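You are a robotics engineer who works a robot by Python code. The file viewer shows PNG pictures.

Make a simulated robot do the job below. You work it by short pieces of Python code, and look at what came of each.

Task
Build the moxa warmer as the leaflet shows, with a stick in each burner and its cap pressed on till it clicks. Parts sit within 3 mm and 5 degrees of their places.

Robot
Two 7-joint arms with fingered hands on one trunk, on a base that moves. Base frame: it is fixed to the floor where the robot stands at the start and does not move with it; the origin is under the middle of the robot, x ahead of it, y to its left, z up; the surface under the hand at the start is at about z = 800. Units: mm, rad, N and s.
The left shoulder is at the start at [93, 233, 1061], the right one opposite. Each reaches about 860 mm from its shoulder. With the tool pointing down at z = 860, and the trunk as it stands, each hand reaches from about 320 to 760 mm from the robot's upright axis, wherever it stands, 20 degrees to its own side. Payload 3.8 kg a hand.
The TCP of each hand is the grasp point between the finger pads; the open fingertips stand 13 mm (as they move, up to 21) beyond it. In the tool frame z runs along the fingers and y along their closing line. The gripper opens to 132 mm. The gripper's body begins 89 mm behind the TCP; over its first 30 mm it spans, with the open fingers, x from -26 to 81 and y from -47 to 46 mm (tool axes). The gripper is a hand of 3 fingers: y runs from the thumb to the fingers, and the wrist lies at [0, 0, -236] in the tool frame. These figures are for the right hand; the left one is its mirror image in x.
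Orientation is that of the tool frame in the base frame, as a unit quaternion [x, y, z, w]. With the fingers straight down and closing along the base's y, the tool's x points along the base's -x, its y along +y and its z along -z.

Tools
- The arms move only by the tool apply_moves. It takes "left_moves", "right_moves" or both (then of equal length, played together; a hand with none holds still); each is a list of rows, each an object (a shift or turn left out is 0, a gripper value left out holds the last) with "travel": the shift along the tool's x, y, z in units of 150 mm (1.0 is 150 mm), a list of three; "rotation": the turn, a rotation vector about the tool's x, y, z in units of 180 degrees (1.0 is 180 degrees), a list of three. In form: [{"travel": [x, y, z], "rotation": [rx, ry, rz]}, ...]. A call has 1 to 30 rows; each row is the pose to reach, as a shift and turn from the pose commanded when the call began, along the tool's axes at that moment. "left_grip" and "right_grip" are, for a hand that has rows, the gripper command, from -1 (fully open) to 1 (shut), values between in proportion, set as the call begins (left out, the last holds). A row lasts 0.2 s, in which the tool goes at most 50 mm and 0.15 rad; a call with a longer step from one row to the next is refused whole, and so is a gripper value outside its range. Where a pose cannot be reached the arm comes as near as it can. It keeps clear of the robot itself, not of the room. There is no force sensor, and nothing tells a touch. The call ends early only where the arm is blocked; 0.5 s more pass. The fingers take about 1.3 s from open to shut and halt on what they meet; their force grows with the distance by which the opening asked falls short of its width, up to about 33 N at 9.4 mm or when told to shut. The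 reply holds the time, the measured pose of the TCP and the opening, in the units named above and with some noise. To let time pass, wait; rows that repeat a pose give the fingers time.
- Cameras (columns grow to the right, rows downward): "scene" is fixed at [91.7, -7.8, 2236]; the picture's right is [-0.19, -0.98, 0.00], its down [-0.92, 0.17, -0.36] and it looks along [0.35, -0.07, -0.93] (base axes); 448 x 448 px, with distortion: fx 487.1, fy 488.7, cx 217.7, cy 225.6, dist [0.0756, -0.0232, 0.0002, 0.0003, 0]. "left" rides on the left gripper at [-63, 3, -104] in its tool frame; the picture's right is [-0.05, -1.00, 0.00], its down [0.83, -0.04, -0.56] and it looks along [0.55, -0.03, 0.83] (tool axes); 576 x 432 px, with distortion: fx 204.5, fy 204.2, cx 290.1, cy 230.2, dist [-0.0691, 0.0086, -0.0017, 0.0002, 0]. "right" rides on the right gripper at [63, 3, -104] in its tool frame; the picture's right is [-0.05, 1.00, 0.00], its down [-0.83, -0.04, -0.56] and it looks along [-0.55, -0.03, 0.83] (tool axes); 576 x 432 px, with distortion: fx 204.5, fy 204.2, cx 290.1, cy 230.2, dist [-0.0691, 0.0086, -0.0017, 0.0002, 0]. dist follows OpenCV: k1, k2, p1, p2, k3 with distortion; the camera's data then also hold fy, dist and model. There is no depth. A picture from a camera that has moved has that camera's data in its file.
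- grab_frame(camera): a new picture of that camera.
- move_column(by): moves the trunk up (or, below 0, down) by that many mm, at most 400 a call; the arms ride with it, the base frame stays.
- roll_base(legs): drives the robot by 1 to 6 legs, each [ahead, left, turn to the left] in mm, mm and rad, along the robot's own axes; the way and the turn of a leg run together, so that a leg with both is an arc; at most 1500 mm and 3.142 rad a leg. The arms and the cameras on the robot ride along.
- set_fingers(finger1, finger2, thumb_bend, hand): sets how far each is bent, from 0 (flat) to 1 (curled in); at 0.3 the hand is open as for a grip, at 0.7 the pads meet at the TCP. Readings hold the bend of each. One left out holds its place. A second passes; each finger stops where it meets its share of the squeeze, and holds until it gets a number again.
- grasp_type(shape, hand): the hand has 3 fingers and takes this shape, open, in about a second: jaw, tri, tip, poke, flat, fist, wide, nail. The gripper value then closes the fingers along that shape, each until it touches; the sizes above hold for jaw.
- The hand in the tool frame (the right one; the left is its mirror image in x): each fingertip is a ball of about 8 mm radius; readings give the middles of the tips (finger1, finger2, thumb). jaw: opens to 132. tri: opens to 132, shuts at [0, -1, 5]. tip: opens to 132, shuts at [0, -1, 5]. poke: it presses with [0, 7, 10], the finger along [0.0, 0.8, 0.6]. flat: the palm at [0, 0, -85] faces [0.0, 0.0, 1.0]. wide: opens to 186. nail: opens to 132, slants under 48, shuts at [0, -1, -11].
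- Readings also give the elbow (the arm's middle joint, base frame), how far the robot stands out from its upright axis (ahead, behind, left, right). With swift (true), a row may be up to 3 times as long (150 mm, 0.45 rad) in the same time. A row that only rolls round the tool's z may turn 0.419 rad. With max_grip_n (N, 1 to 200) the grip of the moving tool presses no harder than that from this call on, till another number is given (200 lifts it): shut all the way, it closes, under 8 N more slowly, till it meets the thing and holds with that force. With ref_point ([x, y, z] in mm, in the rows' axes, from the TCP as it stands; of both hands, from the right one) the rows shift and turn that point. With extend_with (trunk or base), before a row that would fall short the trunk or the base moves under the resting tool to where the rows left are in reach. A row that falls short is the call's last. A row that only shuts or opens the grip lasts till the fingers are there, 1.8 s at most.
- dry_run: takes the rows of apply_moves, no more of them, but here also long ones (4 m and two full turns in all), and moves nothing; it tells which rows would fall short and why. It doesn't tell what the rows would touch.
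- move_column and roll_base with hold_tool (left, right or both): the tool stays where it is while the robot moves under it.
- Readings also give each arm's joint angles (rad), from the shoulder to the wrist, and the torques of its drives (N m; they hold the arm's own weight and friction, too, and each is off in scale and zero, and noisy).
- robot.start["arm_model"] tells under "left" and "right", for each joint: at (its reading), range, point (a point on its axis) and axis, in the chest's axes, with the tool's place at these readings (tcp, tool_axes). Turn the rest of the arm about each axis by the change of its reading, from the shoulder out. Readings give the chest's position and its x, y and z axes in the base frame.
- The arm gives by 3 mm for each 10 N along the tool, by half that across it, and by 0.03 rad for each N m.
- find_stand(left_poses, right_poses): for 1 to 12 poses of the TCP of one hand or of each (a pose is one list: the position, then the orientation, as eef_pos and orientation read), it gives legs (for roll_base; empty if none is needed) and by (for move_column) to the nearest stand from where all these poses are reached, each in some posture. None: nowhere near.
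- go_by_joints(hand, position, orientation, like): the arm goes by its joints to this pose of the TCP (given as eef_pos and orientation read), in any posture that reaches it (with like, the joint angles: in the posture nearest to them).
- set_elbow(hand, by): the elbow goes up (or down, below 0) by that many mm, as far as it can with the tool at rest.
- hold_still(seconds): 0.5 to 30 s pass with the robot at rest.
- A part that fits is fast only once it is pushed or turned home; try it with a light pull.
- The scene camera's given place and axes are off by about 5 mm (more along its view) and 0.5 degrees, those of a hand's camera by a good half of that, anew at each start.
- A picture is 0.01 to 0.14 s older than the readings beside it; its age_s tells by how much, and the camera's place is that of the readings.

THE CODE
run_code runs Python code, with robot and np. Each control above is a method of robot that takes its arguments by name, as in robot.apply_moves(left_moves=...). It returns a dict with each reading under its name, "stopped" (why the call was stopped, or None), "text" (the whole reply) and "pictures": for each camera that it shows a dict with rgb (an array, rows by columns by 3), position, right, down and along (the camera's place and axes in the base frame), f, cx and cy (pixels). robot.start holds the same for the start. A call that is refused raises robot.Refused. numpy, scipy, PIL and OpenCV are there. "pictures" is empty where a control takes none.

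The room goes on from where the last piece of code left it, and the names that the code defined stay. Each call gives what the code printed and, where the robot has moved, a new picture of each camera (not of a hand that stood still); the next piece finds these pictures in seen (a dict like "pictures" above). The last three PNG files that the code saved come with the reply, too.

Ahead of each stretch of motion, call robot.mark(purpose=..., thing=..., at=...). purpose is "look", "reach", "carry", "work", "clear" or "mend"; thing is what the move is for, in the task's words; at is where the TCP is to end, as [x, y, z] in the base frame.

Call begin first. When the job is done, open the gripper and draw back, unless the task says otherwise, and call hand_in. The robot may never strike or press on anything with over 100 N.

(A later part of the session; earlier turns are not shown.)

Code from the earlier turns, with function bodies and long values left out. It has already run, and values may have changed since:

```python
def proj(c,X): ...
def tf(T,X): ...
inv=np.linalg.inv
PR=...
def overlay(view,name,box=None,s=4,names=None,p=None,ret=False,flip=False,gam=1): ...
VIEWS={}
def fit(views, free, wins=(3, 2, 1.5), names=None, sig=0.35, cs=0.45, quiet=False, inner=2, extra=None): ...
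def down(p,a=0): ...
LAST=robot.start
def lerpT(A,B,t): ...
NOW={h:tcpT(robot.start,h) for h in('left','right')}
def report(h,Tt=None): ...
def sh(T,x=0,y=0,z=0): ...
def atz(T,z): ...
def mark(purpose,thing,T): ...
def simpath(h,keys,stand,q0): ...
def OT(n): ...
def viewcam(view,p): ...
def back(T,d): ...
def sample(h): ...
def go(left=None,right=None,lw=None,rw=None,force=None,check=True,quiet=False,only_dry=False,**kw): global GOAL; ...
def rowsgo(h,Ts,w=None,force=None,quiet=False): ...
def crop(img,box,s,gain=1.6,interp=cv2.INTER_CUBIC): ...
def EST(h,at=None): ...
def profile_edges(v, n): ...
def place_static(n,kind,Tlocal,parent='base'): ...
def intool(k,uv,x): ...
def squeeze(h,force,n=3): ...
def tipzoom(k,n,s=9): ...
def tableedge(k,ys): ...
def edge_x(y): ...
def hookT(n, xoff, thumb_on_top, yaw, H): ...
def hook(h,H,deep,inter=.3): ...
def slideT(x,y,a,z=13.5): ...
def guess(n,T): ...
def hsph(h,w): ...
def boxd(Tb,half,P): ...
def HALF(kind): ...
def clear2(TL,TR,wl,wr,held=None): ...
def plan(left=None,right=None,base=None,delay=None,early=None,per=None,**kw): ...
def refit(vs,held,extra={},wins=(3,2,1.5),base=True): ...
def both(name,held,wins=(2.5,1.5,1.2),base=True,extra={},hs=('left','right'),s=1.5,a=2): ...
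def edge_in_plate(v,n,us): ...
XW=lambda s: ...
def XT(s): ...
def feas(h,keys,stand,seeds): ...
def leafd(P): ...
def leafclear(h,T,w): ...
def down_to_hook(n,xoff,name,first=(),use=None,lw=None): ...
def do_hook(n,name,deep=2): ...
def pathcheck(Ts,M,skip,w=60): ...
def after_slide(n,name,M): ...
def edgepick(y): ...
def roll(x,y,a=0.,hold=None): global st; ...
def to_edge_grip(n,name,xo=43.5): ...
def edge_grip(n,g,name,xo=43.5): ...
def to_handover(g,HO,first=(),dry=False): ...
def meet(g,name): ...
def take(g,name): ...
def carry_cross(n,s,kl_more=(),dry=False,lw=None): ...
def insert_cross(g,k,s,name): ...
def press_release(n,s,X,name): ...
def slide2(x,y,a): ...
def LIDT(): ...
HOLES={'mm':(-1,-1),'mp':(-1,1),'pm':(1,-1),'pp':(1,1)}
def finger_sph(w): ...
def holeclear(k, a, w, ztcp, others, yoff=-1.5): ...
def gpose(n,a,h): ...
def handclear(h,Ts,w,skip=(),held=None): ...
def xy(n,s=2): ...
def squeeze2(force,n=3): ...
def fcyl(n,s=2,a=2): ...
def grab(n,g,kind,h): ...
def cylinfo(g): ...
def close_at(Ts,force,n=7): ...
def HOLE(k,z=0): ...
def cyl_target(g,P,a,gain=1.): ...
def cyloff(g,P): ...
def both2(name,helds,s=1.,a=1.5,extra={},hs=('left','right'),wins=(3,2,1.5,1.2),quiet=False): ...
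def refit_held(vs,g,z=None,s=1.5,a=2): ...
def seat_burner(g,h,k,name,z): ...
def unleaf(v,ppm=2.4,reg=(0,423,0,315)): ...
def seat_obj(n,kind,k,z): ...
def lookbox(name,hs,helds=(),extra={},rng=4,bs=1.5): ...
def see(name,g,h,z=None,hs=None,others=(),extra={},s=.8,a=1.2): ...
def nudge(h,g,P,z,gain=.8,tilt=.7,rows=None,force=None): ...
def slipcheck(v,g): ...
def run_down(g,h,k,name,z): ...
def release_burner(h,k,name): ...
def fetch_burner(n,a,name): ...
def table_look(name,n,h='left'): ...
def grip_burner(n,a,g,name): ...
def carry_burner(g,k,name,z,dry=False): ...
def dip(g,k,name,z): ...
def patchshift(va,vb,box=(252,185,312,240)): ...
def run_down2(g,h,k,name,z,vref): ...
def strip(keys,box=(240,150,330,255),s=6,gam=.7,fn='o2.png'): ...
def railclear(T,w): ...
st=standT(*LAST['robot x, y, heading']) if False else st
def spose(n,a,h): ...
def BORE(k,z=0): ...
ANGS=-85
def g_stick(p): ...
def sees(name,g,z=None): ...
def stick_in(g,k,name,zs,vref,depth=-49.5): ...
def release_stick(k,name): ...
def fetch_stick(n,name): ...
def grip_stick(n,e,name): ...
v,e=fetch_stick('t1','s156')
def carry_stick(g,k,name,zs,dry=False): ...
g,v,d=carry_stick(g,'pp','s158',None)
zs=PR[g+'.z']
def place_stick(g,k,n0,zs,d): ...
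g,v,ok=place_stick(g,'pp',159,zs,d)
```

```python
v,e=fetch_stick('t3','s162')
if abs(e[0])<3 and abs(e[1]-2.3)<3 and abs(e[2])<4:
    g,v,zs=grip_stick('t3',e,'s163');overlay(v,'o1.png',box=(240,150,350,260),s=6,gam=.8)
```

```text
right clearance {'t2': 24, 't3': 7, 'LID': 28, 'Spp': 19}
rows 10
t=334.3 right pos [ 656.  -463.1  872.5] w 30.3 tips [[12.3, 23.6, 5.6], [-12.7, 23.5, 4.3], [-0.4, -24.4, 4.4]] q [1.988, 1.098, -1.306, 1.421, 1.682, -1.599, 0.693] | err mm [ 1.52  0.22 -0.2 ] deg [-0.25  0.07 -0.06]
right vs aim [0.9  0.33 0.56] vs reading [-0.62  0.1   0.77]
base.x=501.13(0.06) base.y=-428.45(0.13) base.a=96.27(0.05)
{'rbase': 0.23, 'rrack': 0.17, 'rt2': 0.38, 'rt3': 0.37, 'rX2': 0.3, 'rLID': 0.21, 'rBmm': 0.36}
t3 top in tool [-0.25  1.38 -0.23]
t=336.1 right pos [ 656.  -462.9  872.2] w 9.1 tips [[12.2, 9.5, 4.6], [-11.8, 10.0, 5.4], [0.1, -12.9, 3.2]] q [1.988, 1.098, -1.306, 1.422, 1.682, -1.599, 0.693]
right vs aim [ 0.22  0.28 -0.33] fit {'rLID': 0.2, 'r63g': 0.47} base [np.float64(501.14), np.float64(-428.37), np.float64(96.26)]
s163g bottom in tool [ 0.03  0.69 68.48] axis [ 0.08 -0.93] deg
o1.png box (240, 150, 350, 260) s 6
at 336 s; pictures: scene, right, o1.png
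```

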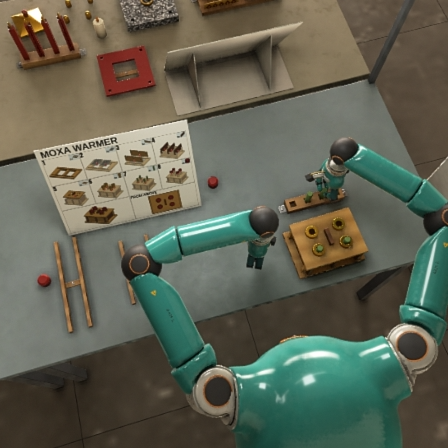

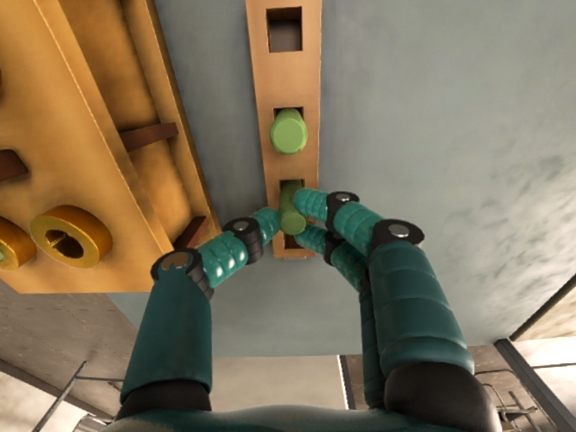

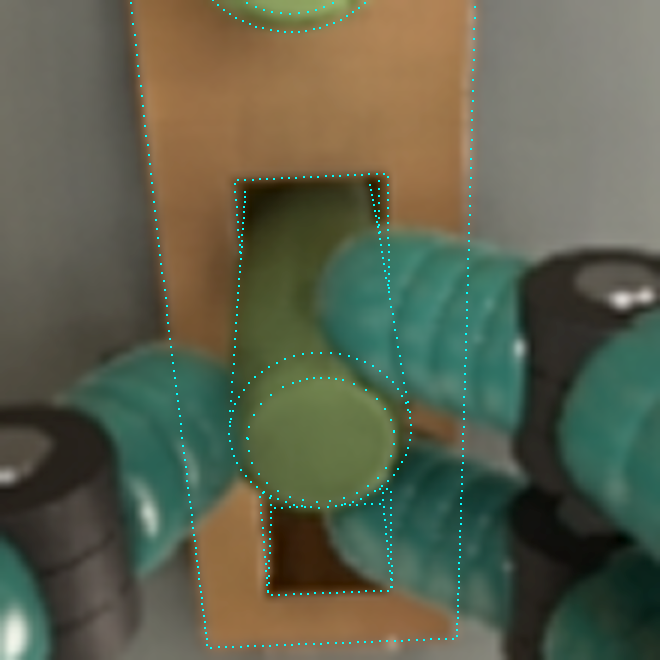

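```python
PR[g+'.y']-=1.0;PR['base.x']+=.5;zs-=.6
g,v,d=carry_stick(g,'mm','s164',zs)
overlay(v,'o1.png',box=(260,145,330,245),s=6,gam=.8)
if np.hypot(*d[:2])<4 and 3<d[2]<8:
    g,v,ok=place_stick(g,'mm',165,zs,d);print(ok);overlay(v,'o2.png',box=(240,145,350,255),s=6,gam=.8)
```

```text
right clearance {'LID': 24, 'Bmm': 12}
hand-hand, hand-plate: [(138, 0), (135, 0), (136, 0)]
rows 10
t=338.6 right pos [ 534.9 -465.3  968.1] w 9.1 tips [[12.2, 9.5, 4.6], [-11.8, 10.0, 5.4], [0.1, -12.9, 3.2]] q [2.164, 1.377, -1.236, 1.906, 1.892, -1.724, 0.972] | err mm [ 0.71  0.97 -0.38] deg [-0.29 -0.05  0.03]
right vs aim [ 0.51 -0.07  0.04] fit {'rLID': 0.2, 'r64g': 0.29, 'lLID': 0.1} base [np.float64(501.8), np.float64(-428.47), np.float64(96.37)]
s164g bottom in tool [-0.33 -0.4  67.87] axis [-0.39 -1.44] deg
s164g bottom vs goal [ 0.22 -0.68  5.64] tilt deg [0.46 0.75]
o1.png box (260, 145, 330, 245) s 6
right vs aim [-0.09  0.45  0.1 ] fit {'rLID': 0.21, 'r65g': 0.37, 'lLID': 0.1} base [np.float64(501.73), np.float64(-428.59), np.float64(96.35)]
s165g bottom in tool [-0.66 -0.52 67.87] axis [-0.25 -1.68] deg
s165g bottom vs goal [-0.45  0.4   1.91] tilt deg [ 0.58 -0.17]
right vs aim [-0.29 -0.17 -1.2 ] fit {'rLID': 0.19, 'r66g': 0.43, 'lLID': 0.11} base [np.float64(501.72), np.float64(-428.62), np.float64(96.39)]
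s166g bottom in tool [-0.62 -0.73 67.88] axis [-0.17 -1.91] deg
s166g bottom vs goal [-0.38 -0.13 -8.75] tilt deg [ 0.35 -0.15]
patch (np.int64(0), np.int64(0), 1.0)
right vs aim [-0.45  0.7  -0.67] fit {'rLID': 0.19, 'r6bg': 0.22, 'lLID': 0.08} base [np.float64(501.62), np.float64(-428.54), np.float64(96.43)]
s166bg bottom in tool [-0.51 -0.62 67.88] axis [-0.55 -2.26] deg
s166bg bottom vs goal [ -0.4    0.63 -52.74] tilt deg [0.64 0.29]
patch (np.int64(0), np.int64(0), 0.67) TCP over collar 15.1
t=343.4 right pos [ 533.8 -464.3  910.5] w 29.2 tips [[11.9, 22.5, 5.3], [-11.3, 23.1, 6.0], [0.3, -24.2, 4.2]] q [2.047, 1.393, -1.279, 1.991, 1.796, -1.581, 0.991]
right vs aim [0.02 0.2  0.45] vs reading [-0.25 -1.34  0.26]
left vs aim [ 0.39  0.4  -0.21] vs reading [-0.31  0.35  1.01]
base.x=501.65(0.11) base.y=-428.55(0.17) base.a=96.43(0.07) Smm.x=0.74(0.59) Smm.y=0.18(0.20) Smm.z=3.38(1.05) Bmm.x=-41.18(0.11) Bmm.y=-28.40(0.17)
{'rrack': 0.14, 'rt2': 0.31, 'rLID': 0.19, 'rBmm': 0.31, 'rBmp': 0.25, 'rBpm': 0.25, 'rBpp': 0.39, 'rSpp': 0.56, 'rSmm': 0.41, 'lbase': 0.14, 'lrack': 0.17, 'lt2': 0.46, 'lLID': 0.09, 'lBmp': 0.22, 'lBpp': 0.21, 'lSmp': 0.2, 'lSpp': 0.34, 'lgk2': 0.65}
stick top over collar 15.2
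True
o2.png box (240, 145, 350, 255) s 6
at 343 s; pictures: scene, right, o1.png, o2.png
```

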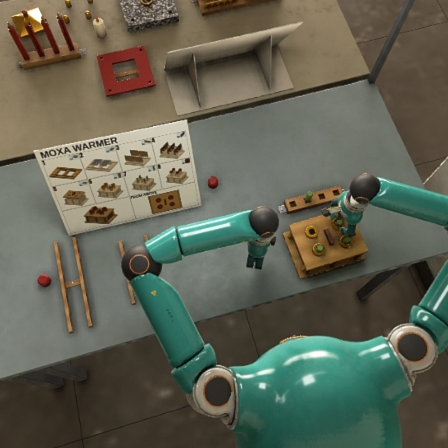

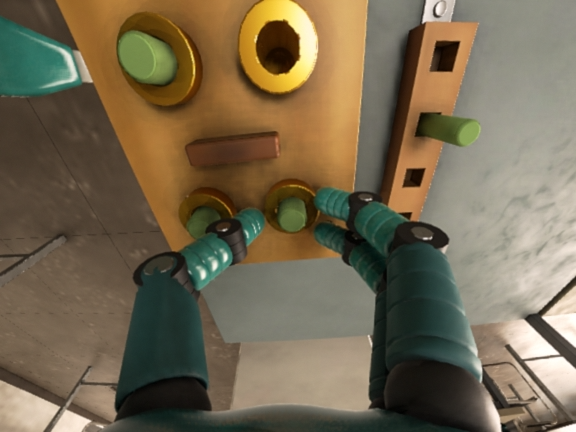

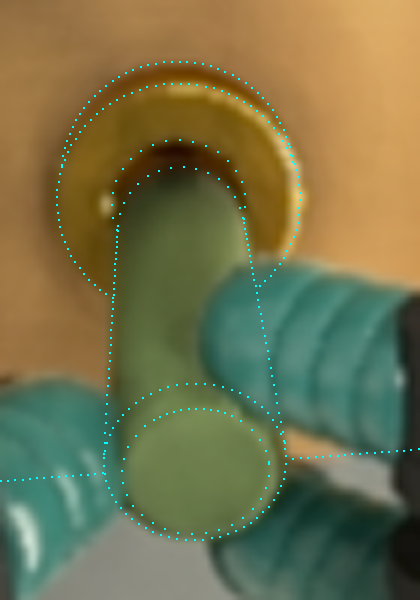

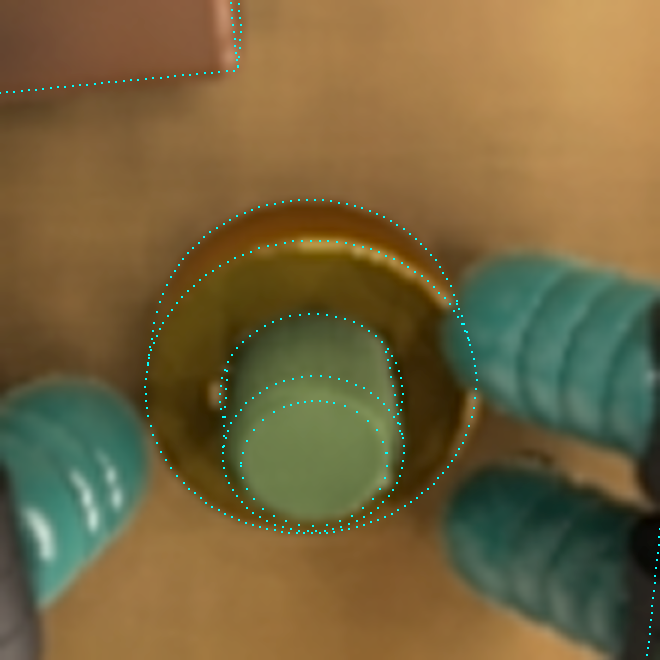

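```python
PR['Smm.z']=2.4
v,e=fetch_stick('t2','s168')
if abs(e[0])<3 and abs(e[1]-2.3)<3 and abs(e[2])<4:
    g,v,zs=grip_stick('t2',e,'s169');overlay(v,'o1.png',box=(240,150,350,260),s=6,gam=.8)
```

```text
right clearance {'t2': 7, 'Smm': 20}
rows 8
t=345.4 right pos [ 650.3 -415.8  871.2] w 29.9 tips [[11.9, 22.5, 5.3], [-11.3, 23.1, 6.0], [0.3, -24.2, 4.2]] q [2.019, 1.011, -1.325, 1.428, 1.688, -1.592, 0.789] | err mm [-0.33 -0.21 -1.5 ] deg [-0.08  0.08 -0.06]
right vs aim [-0.87  0.12 -0.62] vs reading [-0.53  0.33  0.89]
base.x=501.06(0.06) base.y=-428.61(0.14) base.a=96.40(0.06)
{'rbase': 0.19, 'rrack': 0.2, 'rt2': 0.38, 'rW1': 0.35, 'rX2': 0.18, 'rX3': 0.2, 'rLID': 0.21, 'rBmm': 0.36, 'rBmp': 0.2, 'rBpm': 0.23, 'rSmp': 0.33, 'rSmm': 0.28}
t2 top in tool [-0.19  3.15 -1.42]
t=346.9 right pos [ 650.3 -416.1  871.4] w 9.9 tips [[12.0, 11.3, 4.5], [-11.8, 12.2, 5.0], [0.2, -11.9, 3.0]] q [2.019, 1.012, -1.325, 1.429, 1.688, -1.592, 0.789]
right vs aim [-0.17 -0.18  0.12] fit {'rLID': 0.2, 'r69g': 0.53} base [np.float64(501.07), np.float64(-428.59), np.float64(96.43)]
s169g bottom in tool [-0.34  2.77 67.29] axis [ 0.05 -0.48] deg
o1.png box (240, 150, 350, 260) s 6
at 347 s; pictures: scene, right, o1.png
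```

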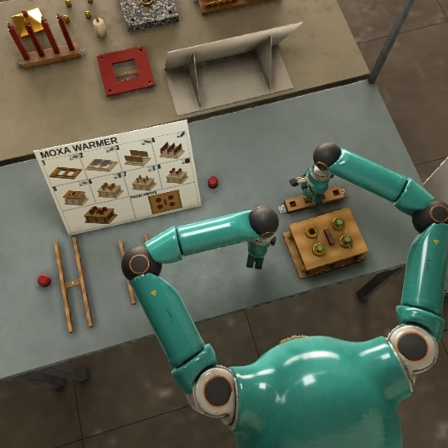

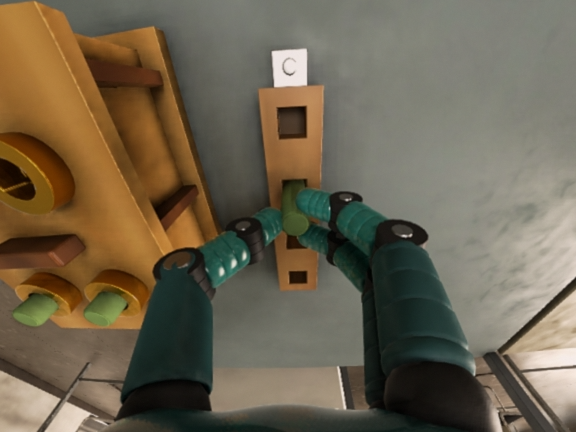

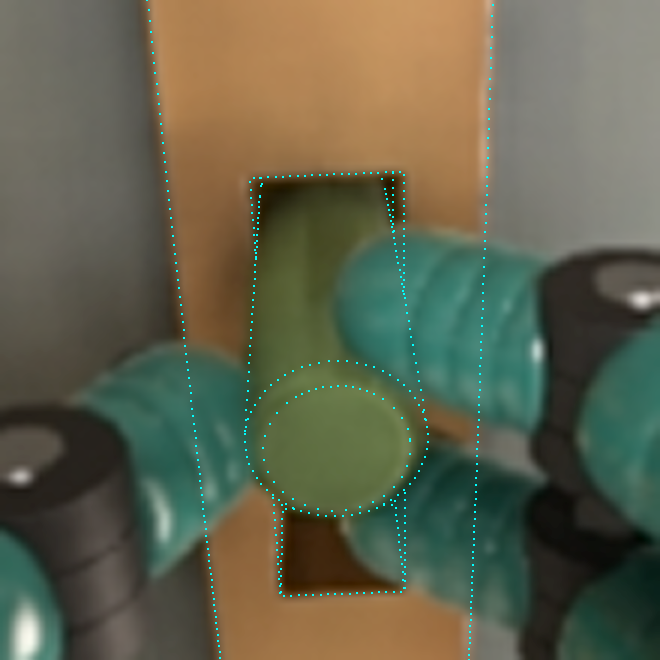

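```python
PR[g+'.y']-=1.0;PR['base.x']+=.5;zs-=.6
g,v,d=carry_stick(g,'pm','s170',zs)
overlay(v,'o1.png',box=(260,145,330,245),s=6,gam=.8)
if np.hypot(*d[:2])<4 and 3<d[2]<8:
    g,v,ok=place_stick(g,'pm',171,zs,d);print(ok);overlay(v,'o2.png',box=(240,145,350,255),s=6,gam=.8)
```

```text
right clearance {'LID': 24, 'Bpm': 12}
hand-hand, hand-plate: [(61, 0), (54, 0), (55, 0)]
rows 10
t=349.3 right pos [ 520.3 -384.5  969.2] w 9.7 tips [[12.0, 11.3, 4.5], [-11.8, 12.2, 5.0], [0.2, -11.9, 3.0]] q [2.21, 1.171, -1.241, 1.904, 1.906, -1.705, 1.183] | err mm [-2.66 -1.24  1.8 ] deg [-0.06  0.24  0.03]
right vs aim [-2.56 -0.97  0.65] fit {'rLID': 0.37, 'r70g': 0.23, 'lLID': 0.09, 'l70g': 0.11} base [np.float64(501.55), np.float64(-428.8), np.float64(96.39)]
s170g bottom in tool [-0.28  1.6  66.7 ] axis [ 0.2  -1.07] deg
s170g bottom vs goal [-2.99 -0.59  6.23] tilt deg [ 0.8  -0.19]
o1.png box (260, 145, 330, 245) s 6
right vs aim [ 1.83 -0.03  0.79] fit {'rLID': 0.35, 'r71g': 0.33, 'lLID': 0.1} base [np.float64(501.54), np.float64(-428.79), np.float64(96.38)]
s171g bottom in tool [-0.25  1.39 66.69] axis [-0.07 -1.76] deg
s171g bottom vs goal [1.79 0.08 2.48] tilt deg [0.68 0.28]
False
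o2.png box (240, 145, 350, 255) s 6
at 350 s; pictures: scene, right, o1.png, o2.png
```

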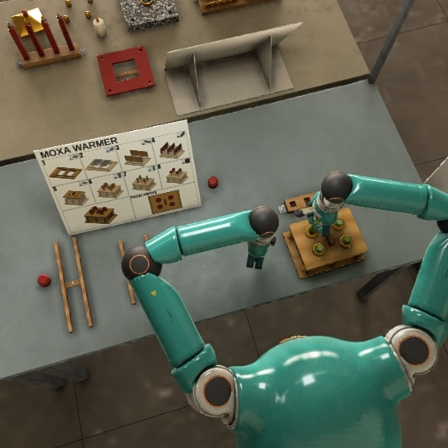

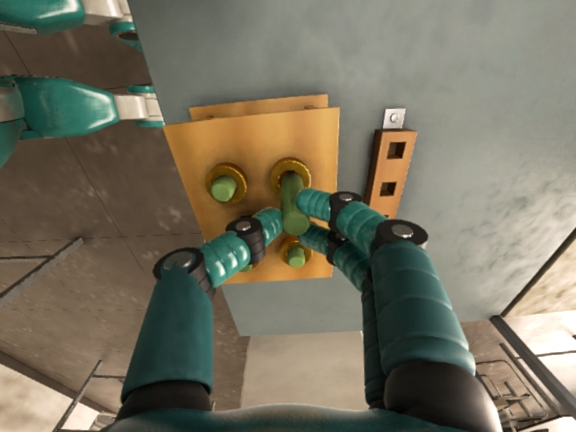

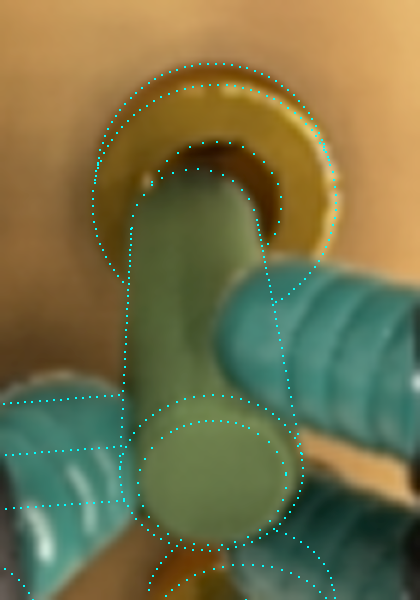

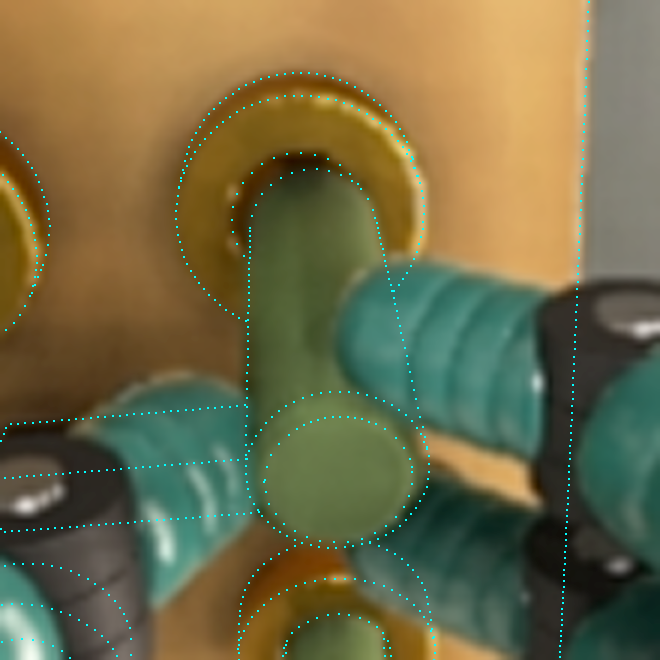

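```python
vref=v
nudge('right',g,BORE('pm'),None,gain=.6,tilt=.4,rows=[1.8,0,-2.5,-5])
g,v=sees('s172',g,zs);d=cyloff(g,BORE('pm'));ps=patchshift(vref,v,(278,205,312,242));print('patch',ps)
if d[2]<-3.7 and abs(ps[1])<=1:
    T=OT(g);mid=tf(T,[0,0,30]);dxy=(BORE('pm')-mid)[:2]*.5;dz=14.6-zs-d[2];E=EST('right')
    rowsgo('right',[sh(E,dxy[0],dxy[1],dz*f) for f in(.1,.3,.55,.8,.94,1)],quiet=True)
    g,v=sees('s172b',g,zs);d=cyloff(g,BORE('pm'));ps=patchshift(vref,v,(278,205,312,242));print('patch',ps,'TCP over collar',round(NOW['right'][2,3]-BORE('pm')[2],1))
    if d[2]<-49 and abs(ps[1])<=1:
        v=release_stick('pm','s173')[0];overlay(v,'o2.png',box=(240,145,350,255),s=6,gam=.8)
```

```text
right vs aim [ 0.46  0.49 -1.2 ] fit {'rLID': 0.28, 'r72g': 0.32, 'lLID': 0.1, 'l72g': 0.42} base [np.float64(501.49), np.float64(-428.82), np.float64(96.36)]
s172g bottom in tool [-0.25  1.13 66.7 ] axis [-0.04 -2.02] deg
s172g bottom vs goal [ 1.03  0.45 -6.49] tilt deg [0.5  0.36]
patch (np.int64(0), np.int64(0), 0.95)
right vs aim [0.38 1.23 0.68] fit {'rLID': 0.2, 'r2bg': 0.36, 'lLID': 0.1, 'l2bg': 0.19} base [np.float64(501.36), np.float64(-428.83), np.float64(96.34)]
s172bg bottom in tool [-0.27  1.12 66.69] axis [-0.04 -2.12] deg
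s172bg bottom vs goal [  0.36   1.26 -50.97] tilt deg [0.54 0.41]
patch (np.int64(0), np.int64(0), 0.88) TCP over collar 15.7
t=354.1 right pos [ 523.4 -382.1  910.6] w 30.5 tips [[11.8, 22.4, 5.3], [-12.2, 23.0, 4.6], [0.2, -23.6, 3.7]] q [2.107, 1.164, -1.276, 1.981, 1.785, -1.606, 1.218]
right vs aim [0.12 0.38 0.08] vs reading [-0.76  0.08  0.09]
left vs aim [-0.05  0.22  0.01] vs reading [-0.76  0.17  1.24]
base.x=501.40(0.18) base.y=-428.82(0.23) base.a=96.31(0.09) Spm.x=0.25(0.62) Spm.y=-0.18(0.19) Spm.z=3.61(1.03) Bpm.x=43.10(0.10) Bpm.y=-28.67(0.15)
{'rbase': 0.17, 'rrack': 0.17, 'rLID': 0.21, 'rBmm': 0.25, 'rBmp': 0.33, 'rBpm': 0.22, 'rBpp': 0.31, 'rSmp': 0.36, 'rSmm': 0.33, 'rSpm': 0.43, 'lbase': 0.1, 'lrack': 0.17, 'lLID': 0.12, 'lBpp': 0.15, 'lSpp': 0.37, 'lgk2': 0.54}
stick top over collar 15.5
o2.png box (240, 145, 350, 255) s 6
at 354 s; pictures: scene, right, o2.png
```

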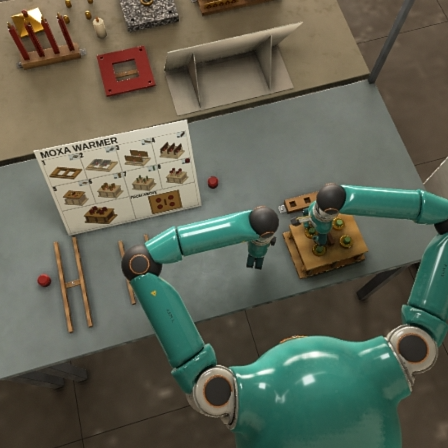

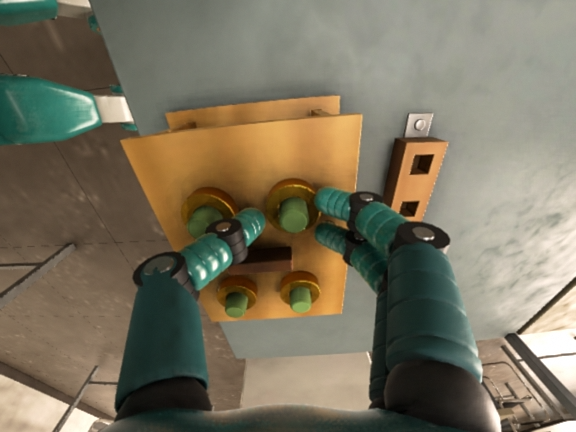

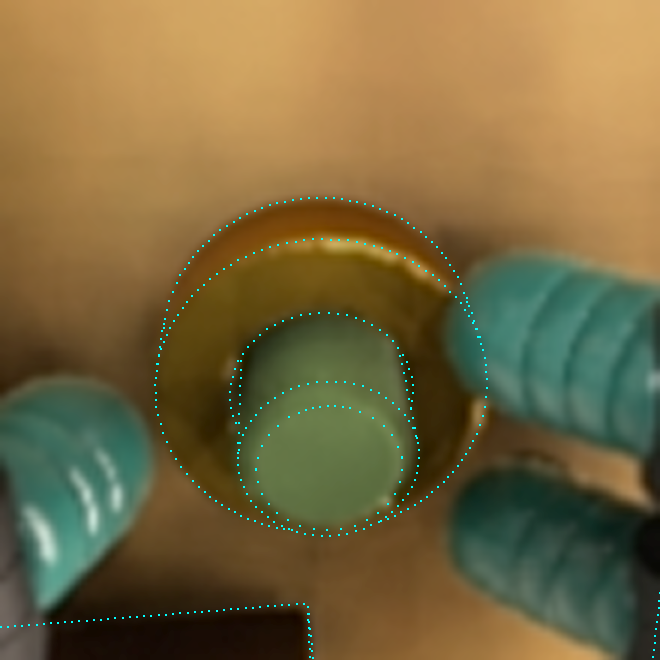

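```python
PR['Spm.z']=2.4
print(robot.start['arm_model']['right']['joints'][6] if 'joints' in robot.start['arm_model']['right'] else robot.start['arm_model']['right'].keys())
WATCH=down((700,-440,945),-160)
qL=LAST['left_joint angles'];qR=LAST['right_joint angles']
simpath('right',[EST('right'),sh(EST('right'),z=35),WATCH],st,qR)
for k,a in(('mp',57),('mm',-45),('pm',30),('pp',-15)):
    clear2([down(BORE(k,21),a)],[WATCH],28,60)
c=viewcam(VIEWS['s173r'],PR);M=WATCH@inv(NOW['right'])
print({k:proj(c,tf(inv(M),BORE(k)[None])).round(0) for k in HOLES})
cylinfo('gk2')
```

```text
dict_keys(['at', 'range', 'point', 'axis', 'slides', 'tcp', 'tool_axes'])
right [ 523. -382.  946.] err 0.0 marg 0.35 [ 2.18  1.18 -1.26  1.95  1.86 -1.66  1.2 ] elbow [ 407. -658. 1145.]
right [ 700. -440.  945.] err 0.0 marg 0.33 [ 2.23  0.94 -1.46  1.07  1.81 -1.68  1.84] elbow [ 443. -589. 1143.]
hand-hand, hand-plate: [(128, 0)]
hand-hand, hand-plate: [(79, 0)]
hand-hand, hand-plate: [(82, 0)]
hand-hand, hand-plate: [(104, 0)]
{'mm': array([[271., 314.]]), 'mp': array([[267., 337.]]), 'pm': array([[203., 306.]]), 'pp': array([[206., 330.]])}
gk2 bottom in tool [ 1.15  1.91 21.03] axis [-0.61 -1.88] deg
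at 354 s; pictures: none, as the robot has not moved
```

```python
vl=VIEWS['s173l']
fit([vl],{**fcyl('gk2',2,3),'gk2.z':(21,.5)},wins=(3,2,1.5),names=['gk2'],quiet=True);cylinfo('gk2')
overlay(vl,'o1.png',box=(240,160,330,255),s=8,gam=.6,names=['gk2'])
WATCH=down((705,-435,945),-172)
EL=EST('left');ER=EST('right');AL=cyl_target('gk2',BORE('mp',22),57)
kr=[sh(ER,z=36),atz(lerpT(ER,WATCH,.3),950),WATCH];kl=[atz(lerpT(EL,AL,.35),AL[2,3]+16),sh(AL,z=16),AL]
kw=dict(v=40,w=.14,rad=20,v0=8,acc=10,v1=5,delay={'left':4},early={'right':1})
Ts=plan(kl,kr,{'left':EL,'right':ER},**kw);handclear('right',Ts['right'][1:],50);handclear('left',Ts['left'],28,held='gk2');clear2(Ts['left'],Ts['right'],28,70)
print(len(Ts['left']))
```

```text
gk2 bottom in tool [ 0.55  1.28 21.04] axis [-2.42 -0.64] deg
o1.png box (240, 160, 330, 255) s 8
right clearance {'Spp': 22, 'Spm': 25}
left clearance {'LID': 26, 'Bmp': 22, 'Smp': 10, 'Spp': 23}
hand-hand, hand-plate: [(54, 0), (55, 0), (67, 0), (85, 0), (98, 0), (107, 0), (92, 0), (74, 0), (68, 0), (79, 0), (96, 0), (105, 0), (116, 0), (122, 0), (124, 0), (125, 0)]
16
at 354 s; pictures: o1.png
```

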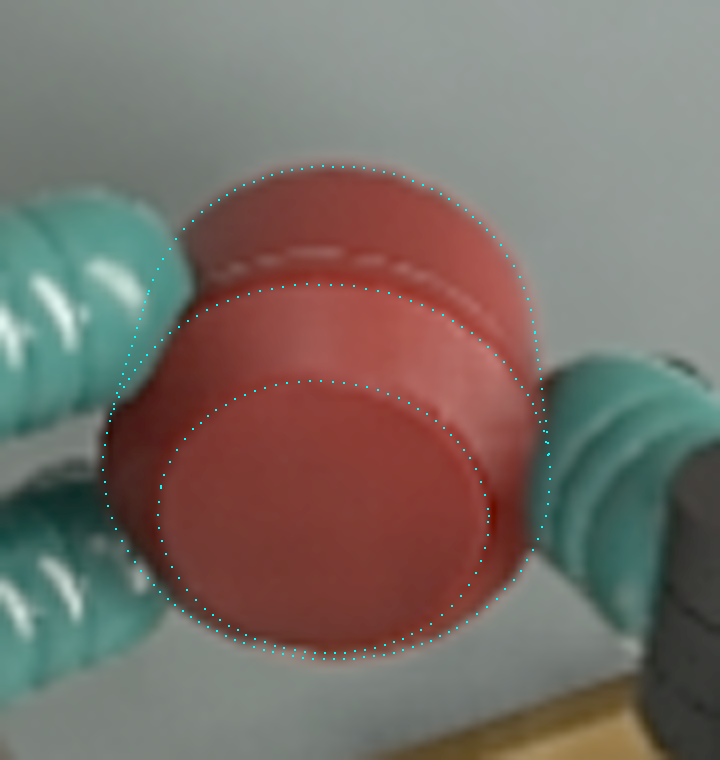

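```python
mark('carry','cap',cyl_target('gk2',BORE('mp',0),57))
r=go(left=kl,right=kr,rw=70,**kw)
def seec(name,g,z=None,k=None,a=2.):
    ex={} if k is None else {'B'+k+'.x':(None,.4),'B'+k+'.y':(None,.4)}
    g,v=see(name,g,'left',z,hs=['left','right'],extra=ex,s=1.,a=a);sample('left');return g,v
g,v=seec('s174','gk2',None,'mp');d=cyloff(g,BORE('mp'))
overlay(v,'o1.png',box=(230,140,340,255),s=7,gam=.7);overlay(VIEWS['s174r'],'o2.png',box=(190,270,350,410),s=6,gam=.8)
```

```text
rows 16
t=357.8 left pos [ 481.  -472.2  938.1] w 26.9 tips [[-11.8, 19.7, 2.7], [12.0, 21.3, 4.5], [-0.2, -19.8, 3.0]] q [2.4, 0.079, -1.278, 0.979, -1.323, 1.639, 0.855] | err mm [0.99 0.63 0.09] deg [-0.12 -0.22  0.13]
t=357.8 right pos [ 705.3 -434.2  943.7] w 68.3 tips [[12.0, 41.7, 5.3], [-12.2, 41.9, 4.6], [0.8, -43.9, 3.6]] q [2.197, 0.902, -1.403, 1.021, 1.765, -1.7, 2.054] | err mm [ 0.3  0.8 -1.3] deg [-0.24  0.1  -0.32]
left vs aim [0.13 1.22 0.22] fit {'lLID': 0.15, 'l74g': 0.25, 'rLID': 0.26, 'r74g': 0.4} base [np.float64(501.38), np.float64(-428.22), np.float64(96.3)]
s174g bottom in tool [ 0.23  0.96 21.  ] axis [-2.83 -1.22] deg
s174g bottom vs goal [ 0.65  0.4  22.23] tilt deg [-0.88 -0.04]
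o1.png box (230, 140, 340, 255) s 7
o2.png box (190, 270, 350, 410) s 6
at 358 s; pictures: scene, right, left, o1.png, o2.png
```

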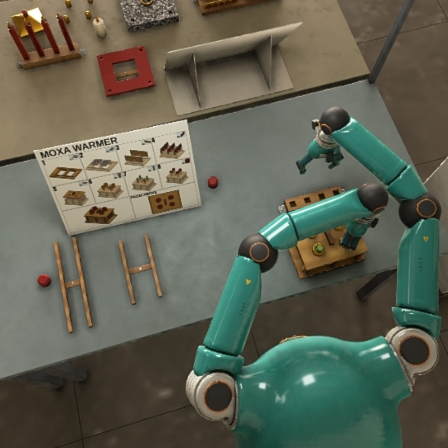

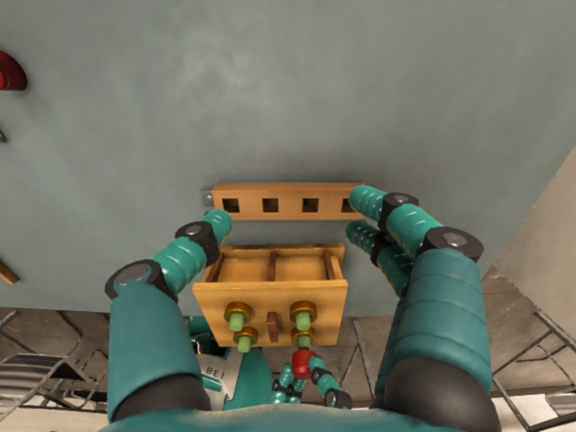

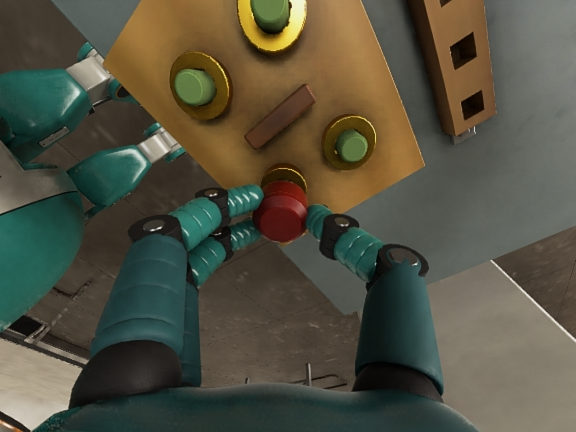

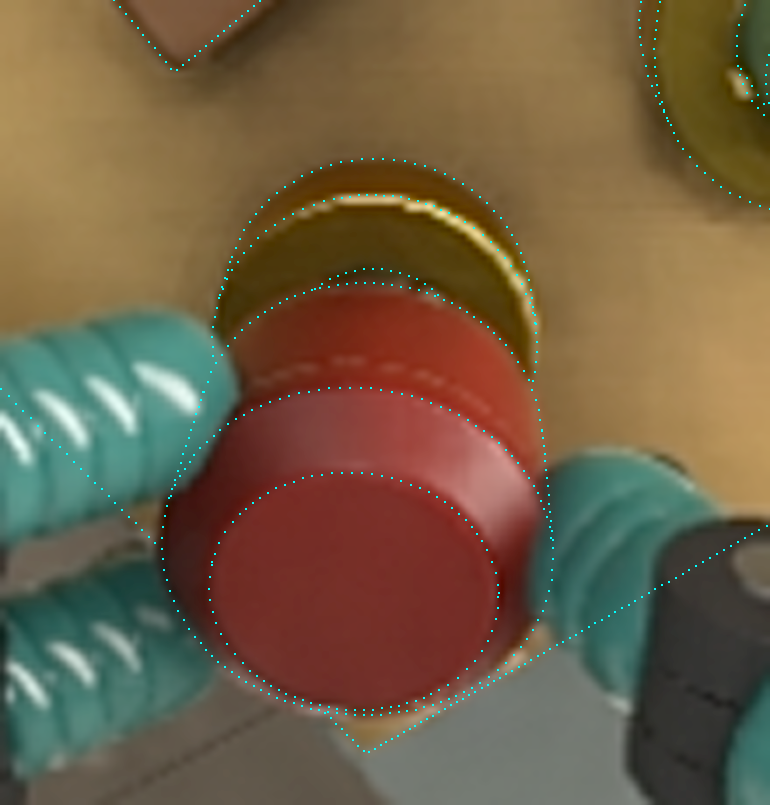

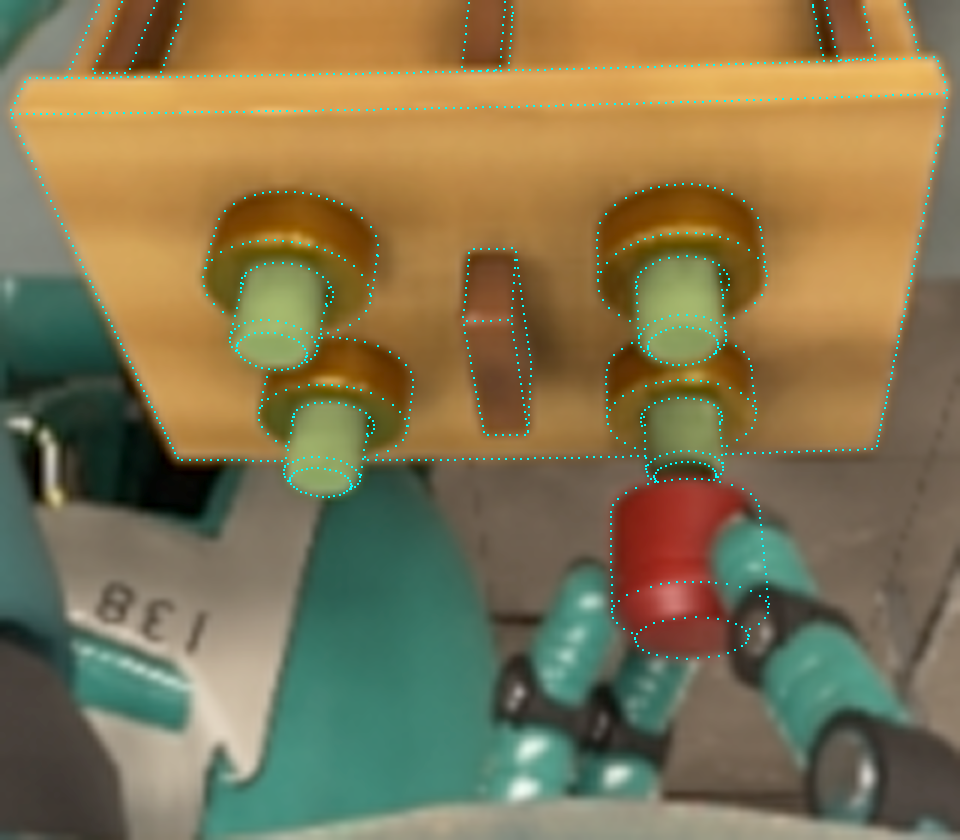

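```python
zk=PR[g+'.z']
nudge('left',g,BORE('mp'),None,gain=.6,tilt=.5,rows=[18,14.5,11.5,9],force=33)
g,v=seec('s175',g,zk,'mp');d=cyloff(g,BORE('mp'));report('left')
overlay(v,'o1.png',box=(230,140,340,255),s=6,gam=.7);overlay(VIEWS['s175r'],'o2.png',box=(270,310,340,390),s=9,gam=.8)
```

```text
left vs aim [ 0.75 -0.96 -1.13] fit {'lLID': 0.15, 'l75g': 0.27, 'rLID': 0.28, 'r75g': 0.43} base [np.float64(501.39), np.float64(-428.14), np.float64(96.26)]
s175g bottom in tool [ 0.16  1.17 20.99] axis [-2.92 -1.26] deg
s175g bottom vs goal [ 0.84 -0.89  7.85] tilt deg [-0.43 -0.21]
t=358.8 left pos [ 481.  -473.6  923.6] w 26.5 tips [[-11.8, 19.7, 2.7], [12.0, 21.3, 4.5], [-0.2, -20.3, 2.9]] q [2.377, 0.068, -1.29, 0.972, -1.332, 1.625, 0.852]
o1.png box (230, 140, 340, 255) s 6
o2.png box (270, 310, 340, 390) s 9
at 359 s; pictures: scene, left, o1.png, o2.png
```

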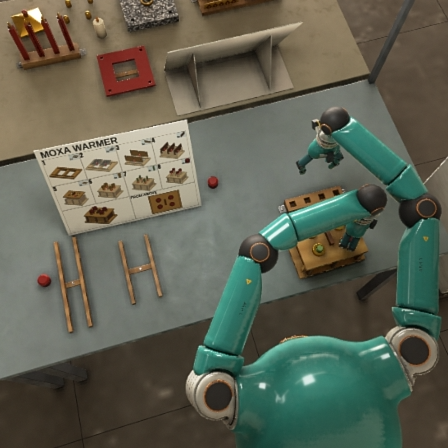

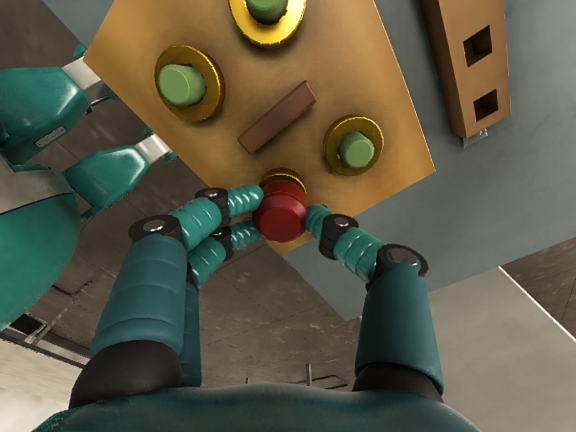

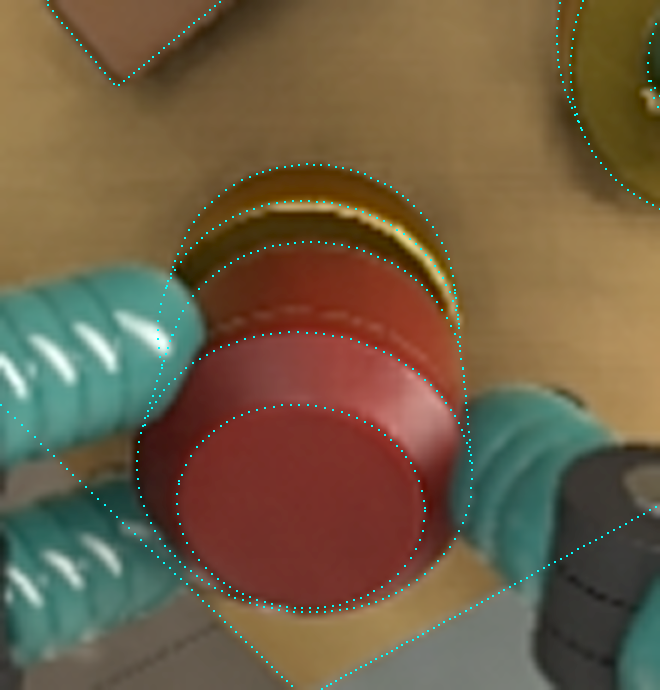

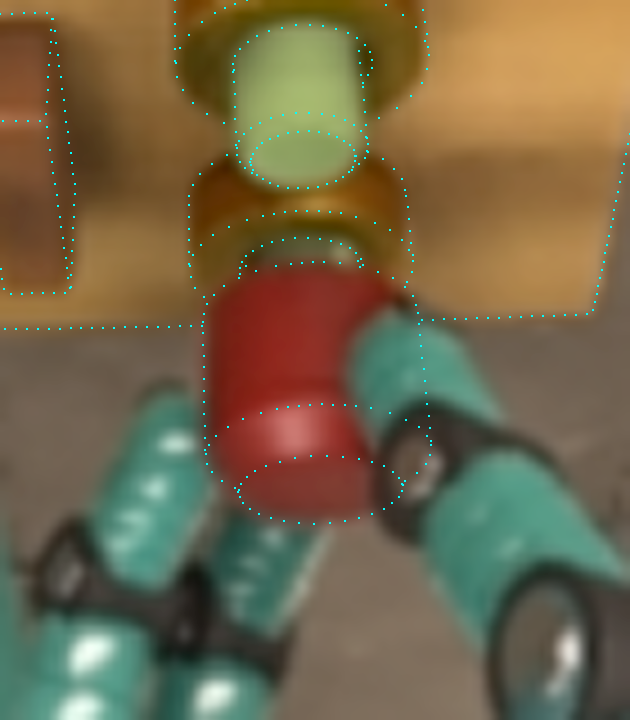

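```python
nudge('left',g,BORE('mp'),None,gain=.6,tilt=.4,rows=[4.5,1.5,-1.5])
g,v=seec('s176',g,zk,'mp');d=cyloff(g,BORE('mp'));report('left');print(patchshift(VIEWS['s175l'],v,(262,195,302,240)))
overlay(v,'o1.png',box=(230,140,340,255),s=6,gam=.7);overlay(VIEWS['s176r'],'o2.png',box=(270,310,340,390),s=9,gam=.8)
```

```text
left vs aim [-0.21 -0.59  1.84] fit {'lLID': 0.15, 'l76g': 0.34, 'rLID': 0.26, 'r76g': 0.44} base [np.float64(501.42), np.float64(-428.21), np.float64(96.28)]
s176g bottom in tool [-0.47  0.92 21.01] axis [-4.42 -1.71] deg
s176g bottom vs goal [ 0.7  -0.04  0.46] tilt deg [-1.68 -1.19]
t=359.7 left pos [ 481.2 -473.6  916.3] w 26.5 tips [[-11.8, 19.7, 2.7], [12.0, 21.3, 4.5], [-0.2, -20.3, 2.9]] q [2.365, 0.068, -1.297, 0.99, -1.339, 1.611, 0.859]
(np.int64(0), np.int64(0), 0.99)
o1.png box (230, 140, 340, 255) s 6
o2.png box (270, 310, 340, 390) s 9
at 360 s; pictures: scene, left, o1.png, o2.png
```

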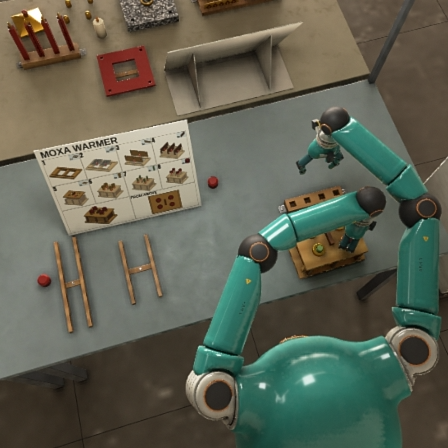

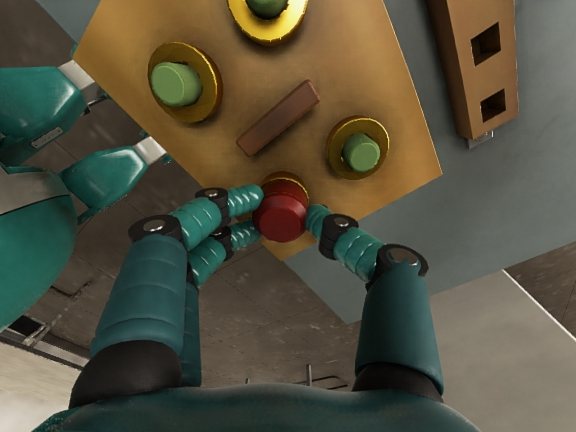

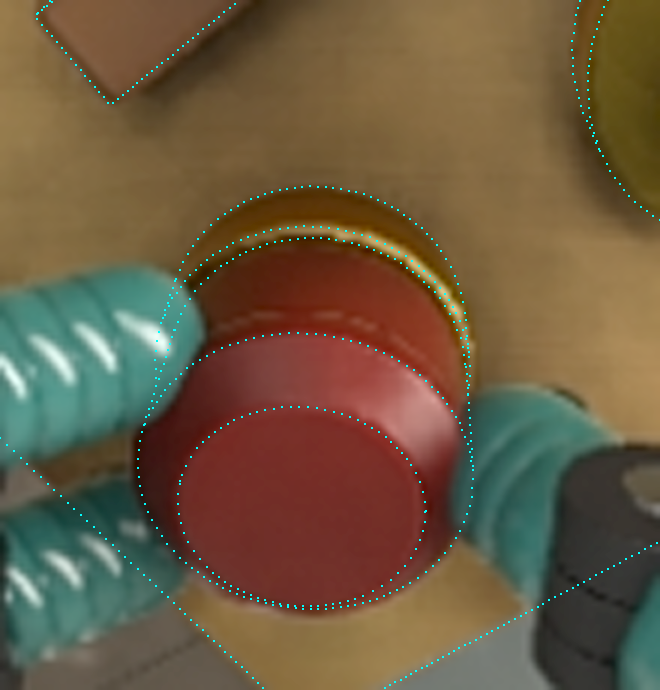

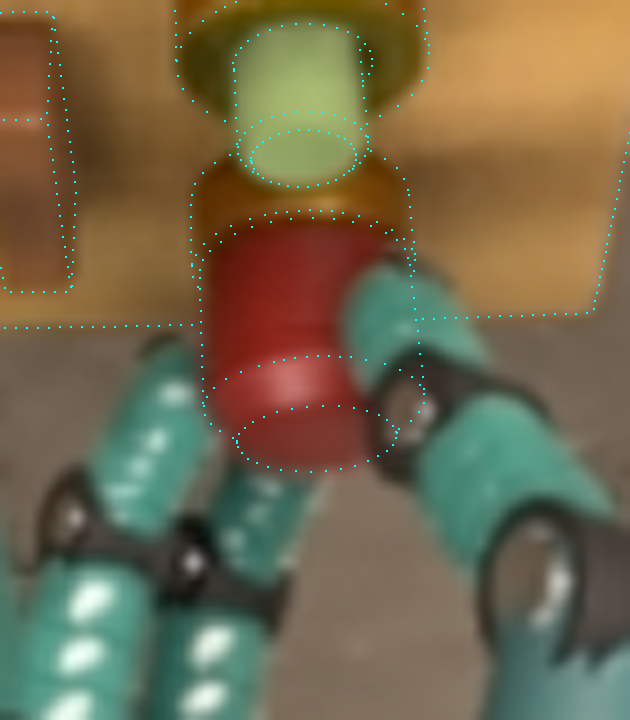

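```python
mark('work','cap',NOW['left'])
E0=EST('left');z0=NOW['left'][2,3]
rowsgo('left',[sh(E0,z=-x) for x in(2,4,6,6)],quiet=True)
g2,v=see('s177',g,'left',None,hs=['left','right'],s=1.,a=2);d=cyloff(g2,BORE('mp'));report('left');print(patchshift(VIEWS['s175l'],v,(262,195,302,240)),'hand moved',NOW['left'][2,3]-z0)
strip(['s176l','s177l'],box=(240,160,330,250),s=7,fn='o1.png');strip(['s176r','s177r'],box=(275,320,335,380),s=10,fn='o2.png')
```

```text
left vs aim [ 0.28 -0.09  4.6 ] fit {'lLID': 0.16, 'l77g': 0.3, 'rLID': 0.26, 'r77g': 0.26} base [np.float64(501.43), np.float64(-428.23), np.float64(96.28)]
s177g bottom in tool [ 0.08  1.44 20.07] axis [-3.55 -1.1 ] deg
s177g bottom vs goal [ 0.27 -0.15 -0.31] tilt deg [-0.8 -0.6]
t=360.6 left pos [ 482.  -474.5  914.3] w 26.8 tips [[-11.8, 19.7, 2.7], [12.0, 21.3, 4.5], [0.3, -18.9, 3.8]] q [2.36, 0.07, -1.299, 0.993, -1.342, 1.606, 0.86]
(np.int64(0), np.int64(1), 0.98) hand moved -1.7336117043008699
at 361 s; pictures: scene, o1.png, o2.png
```

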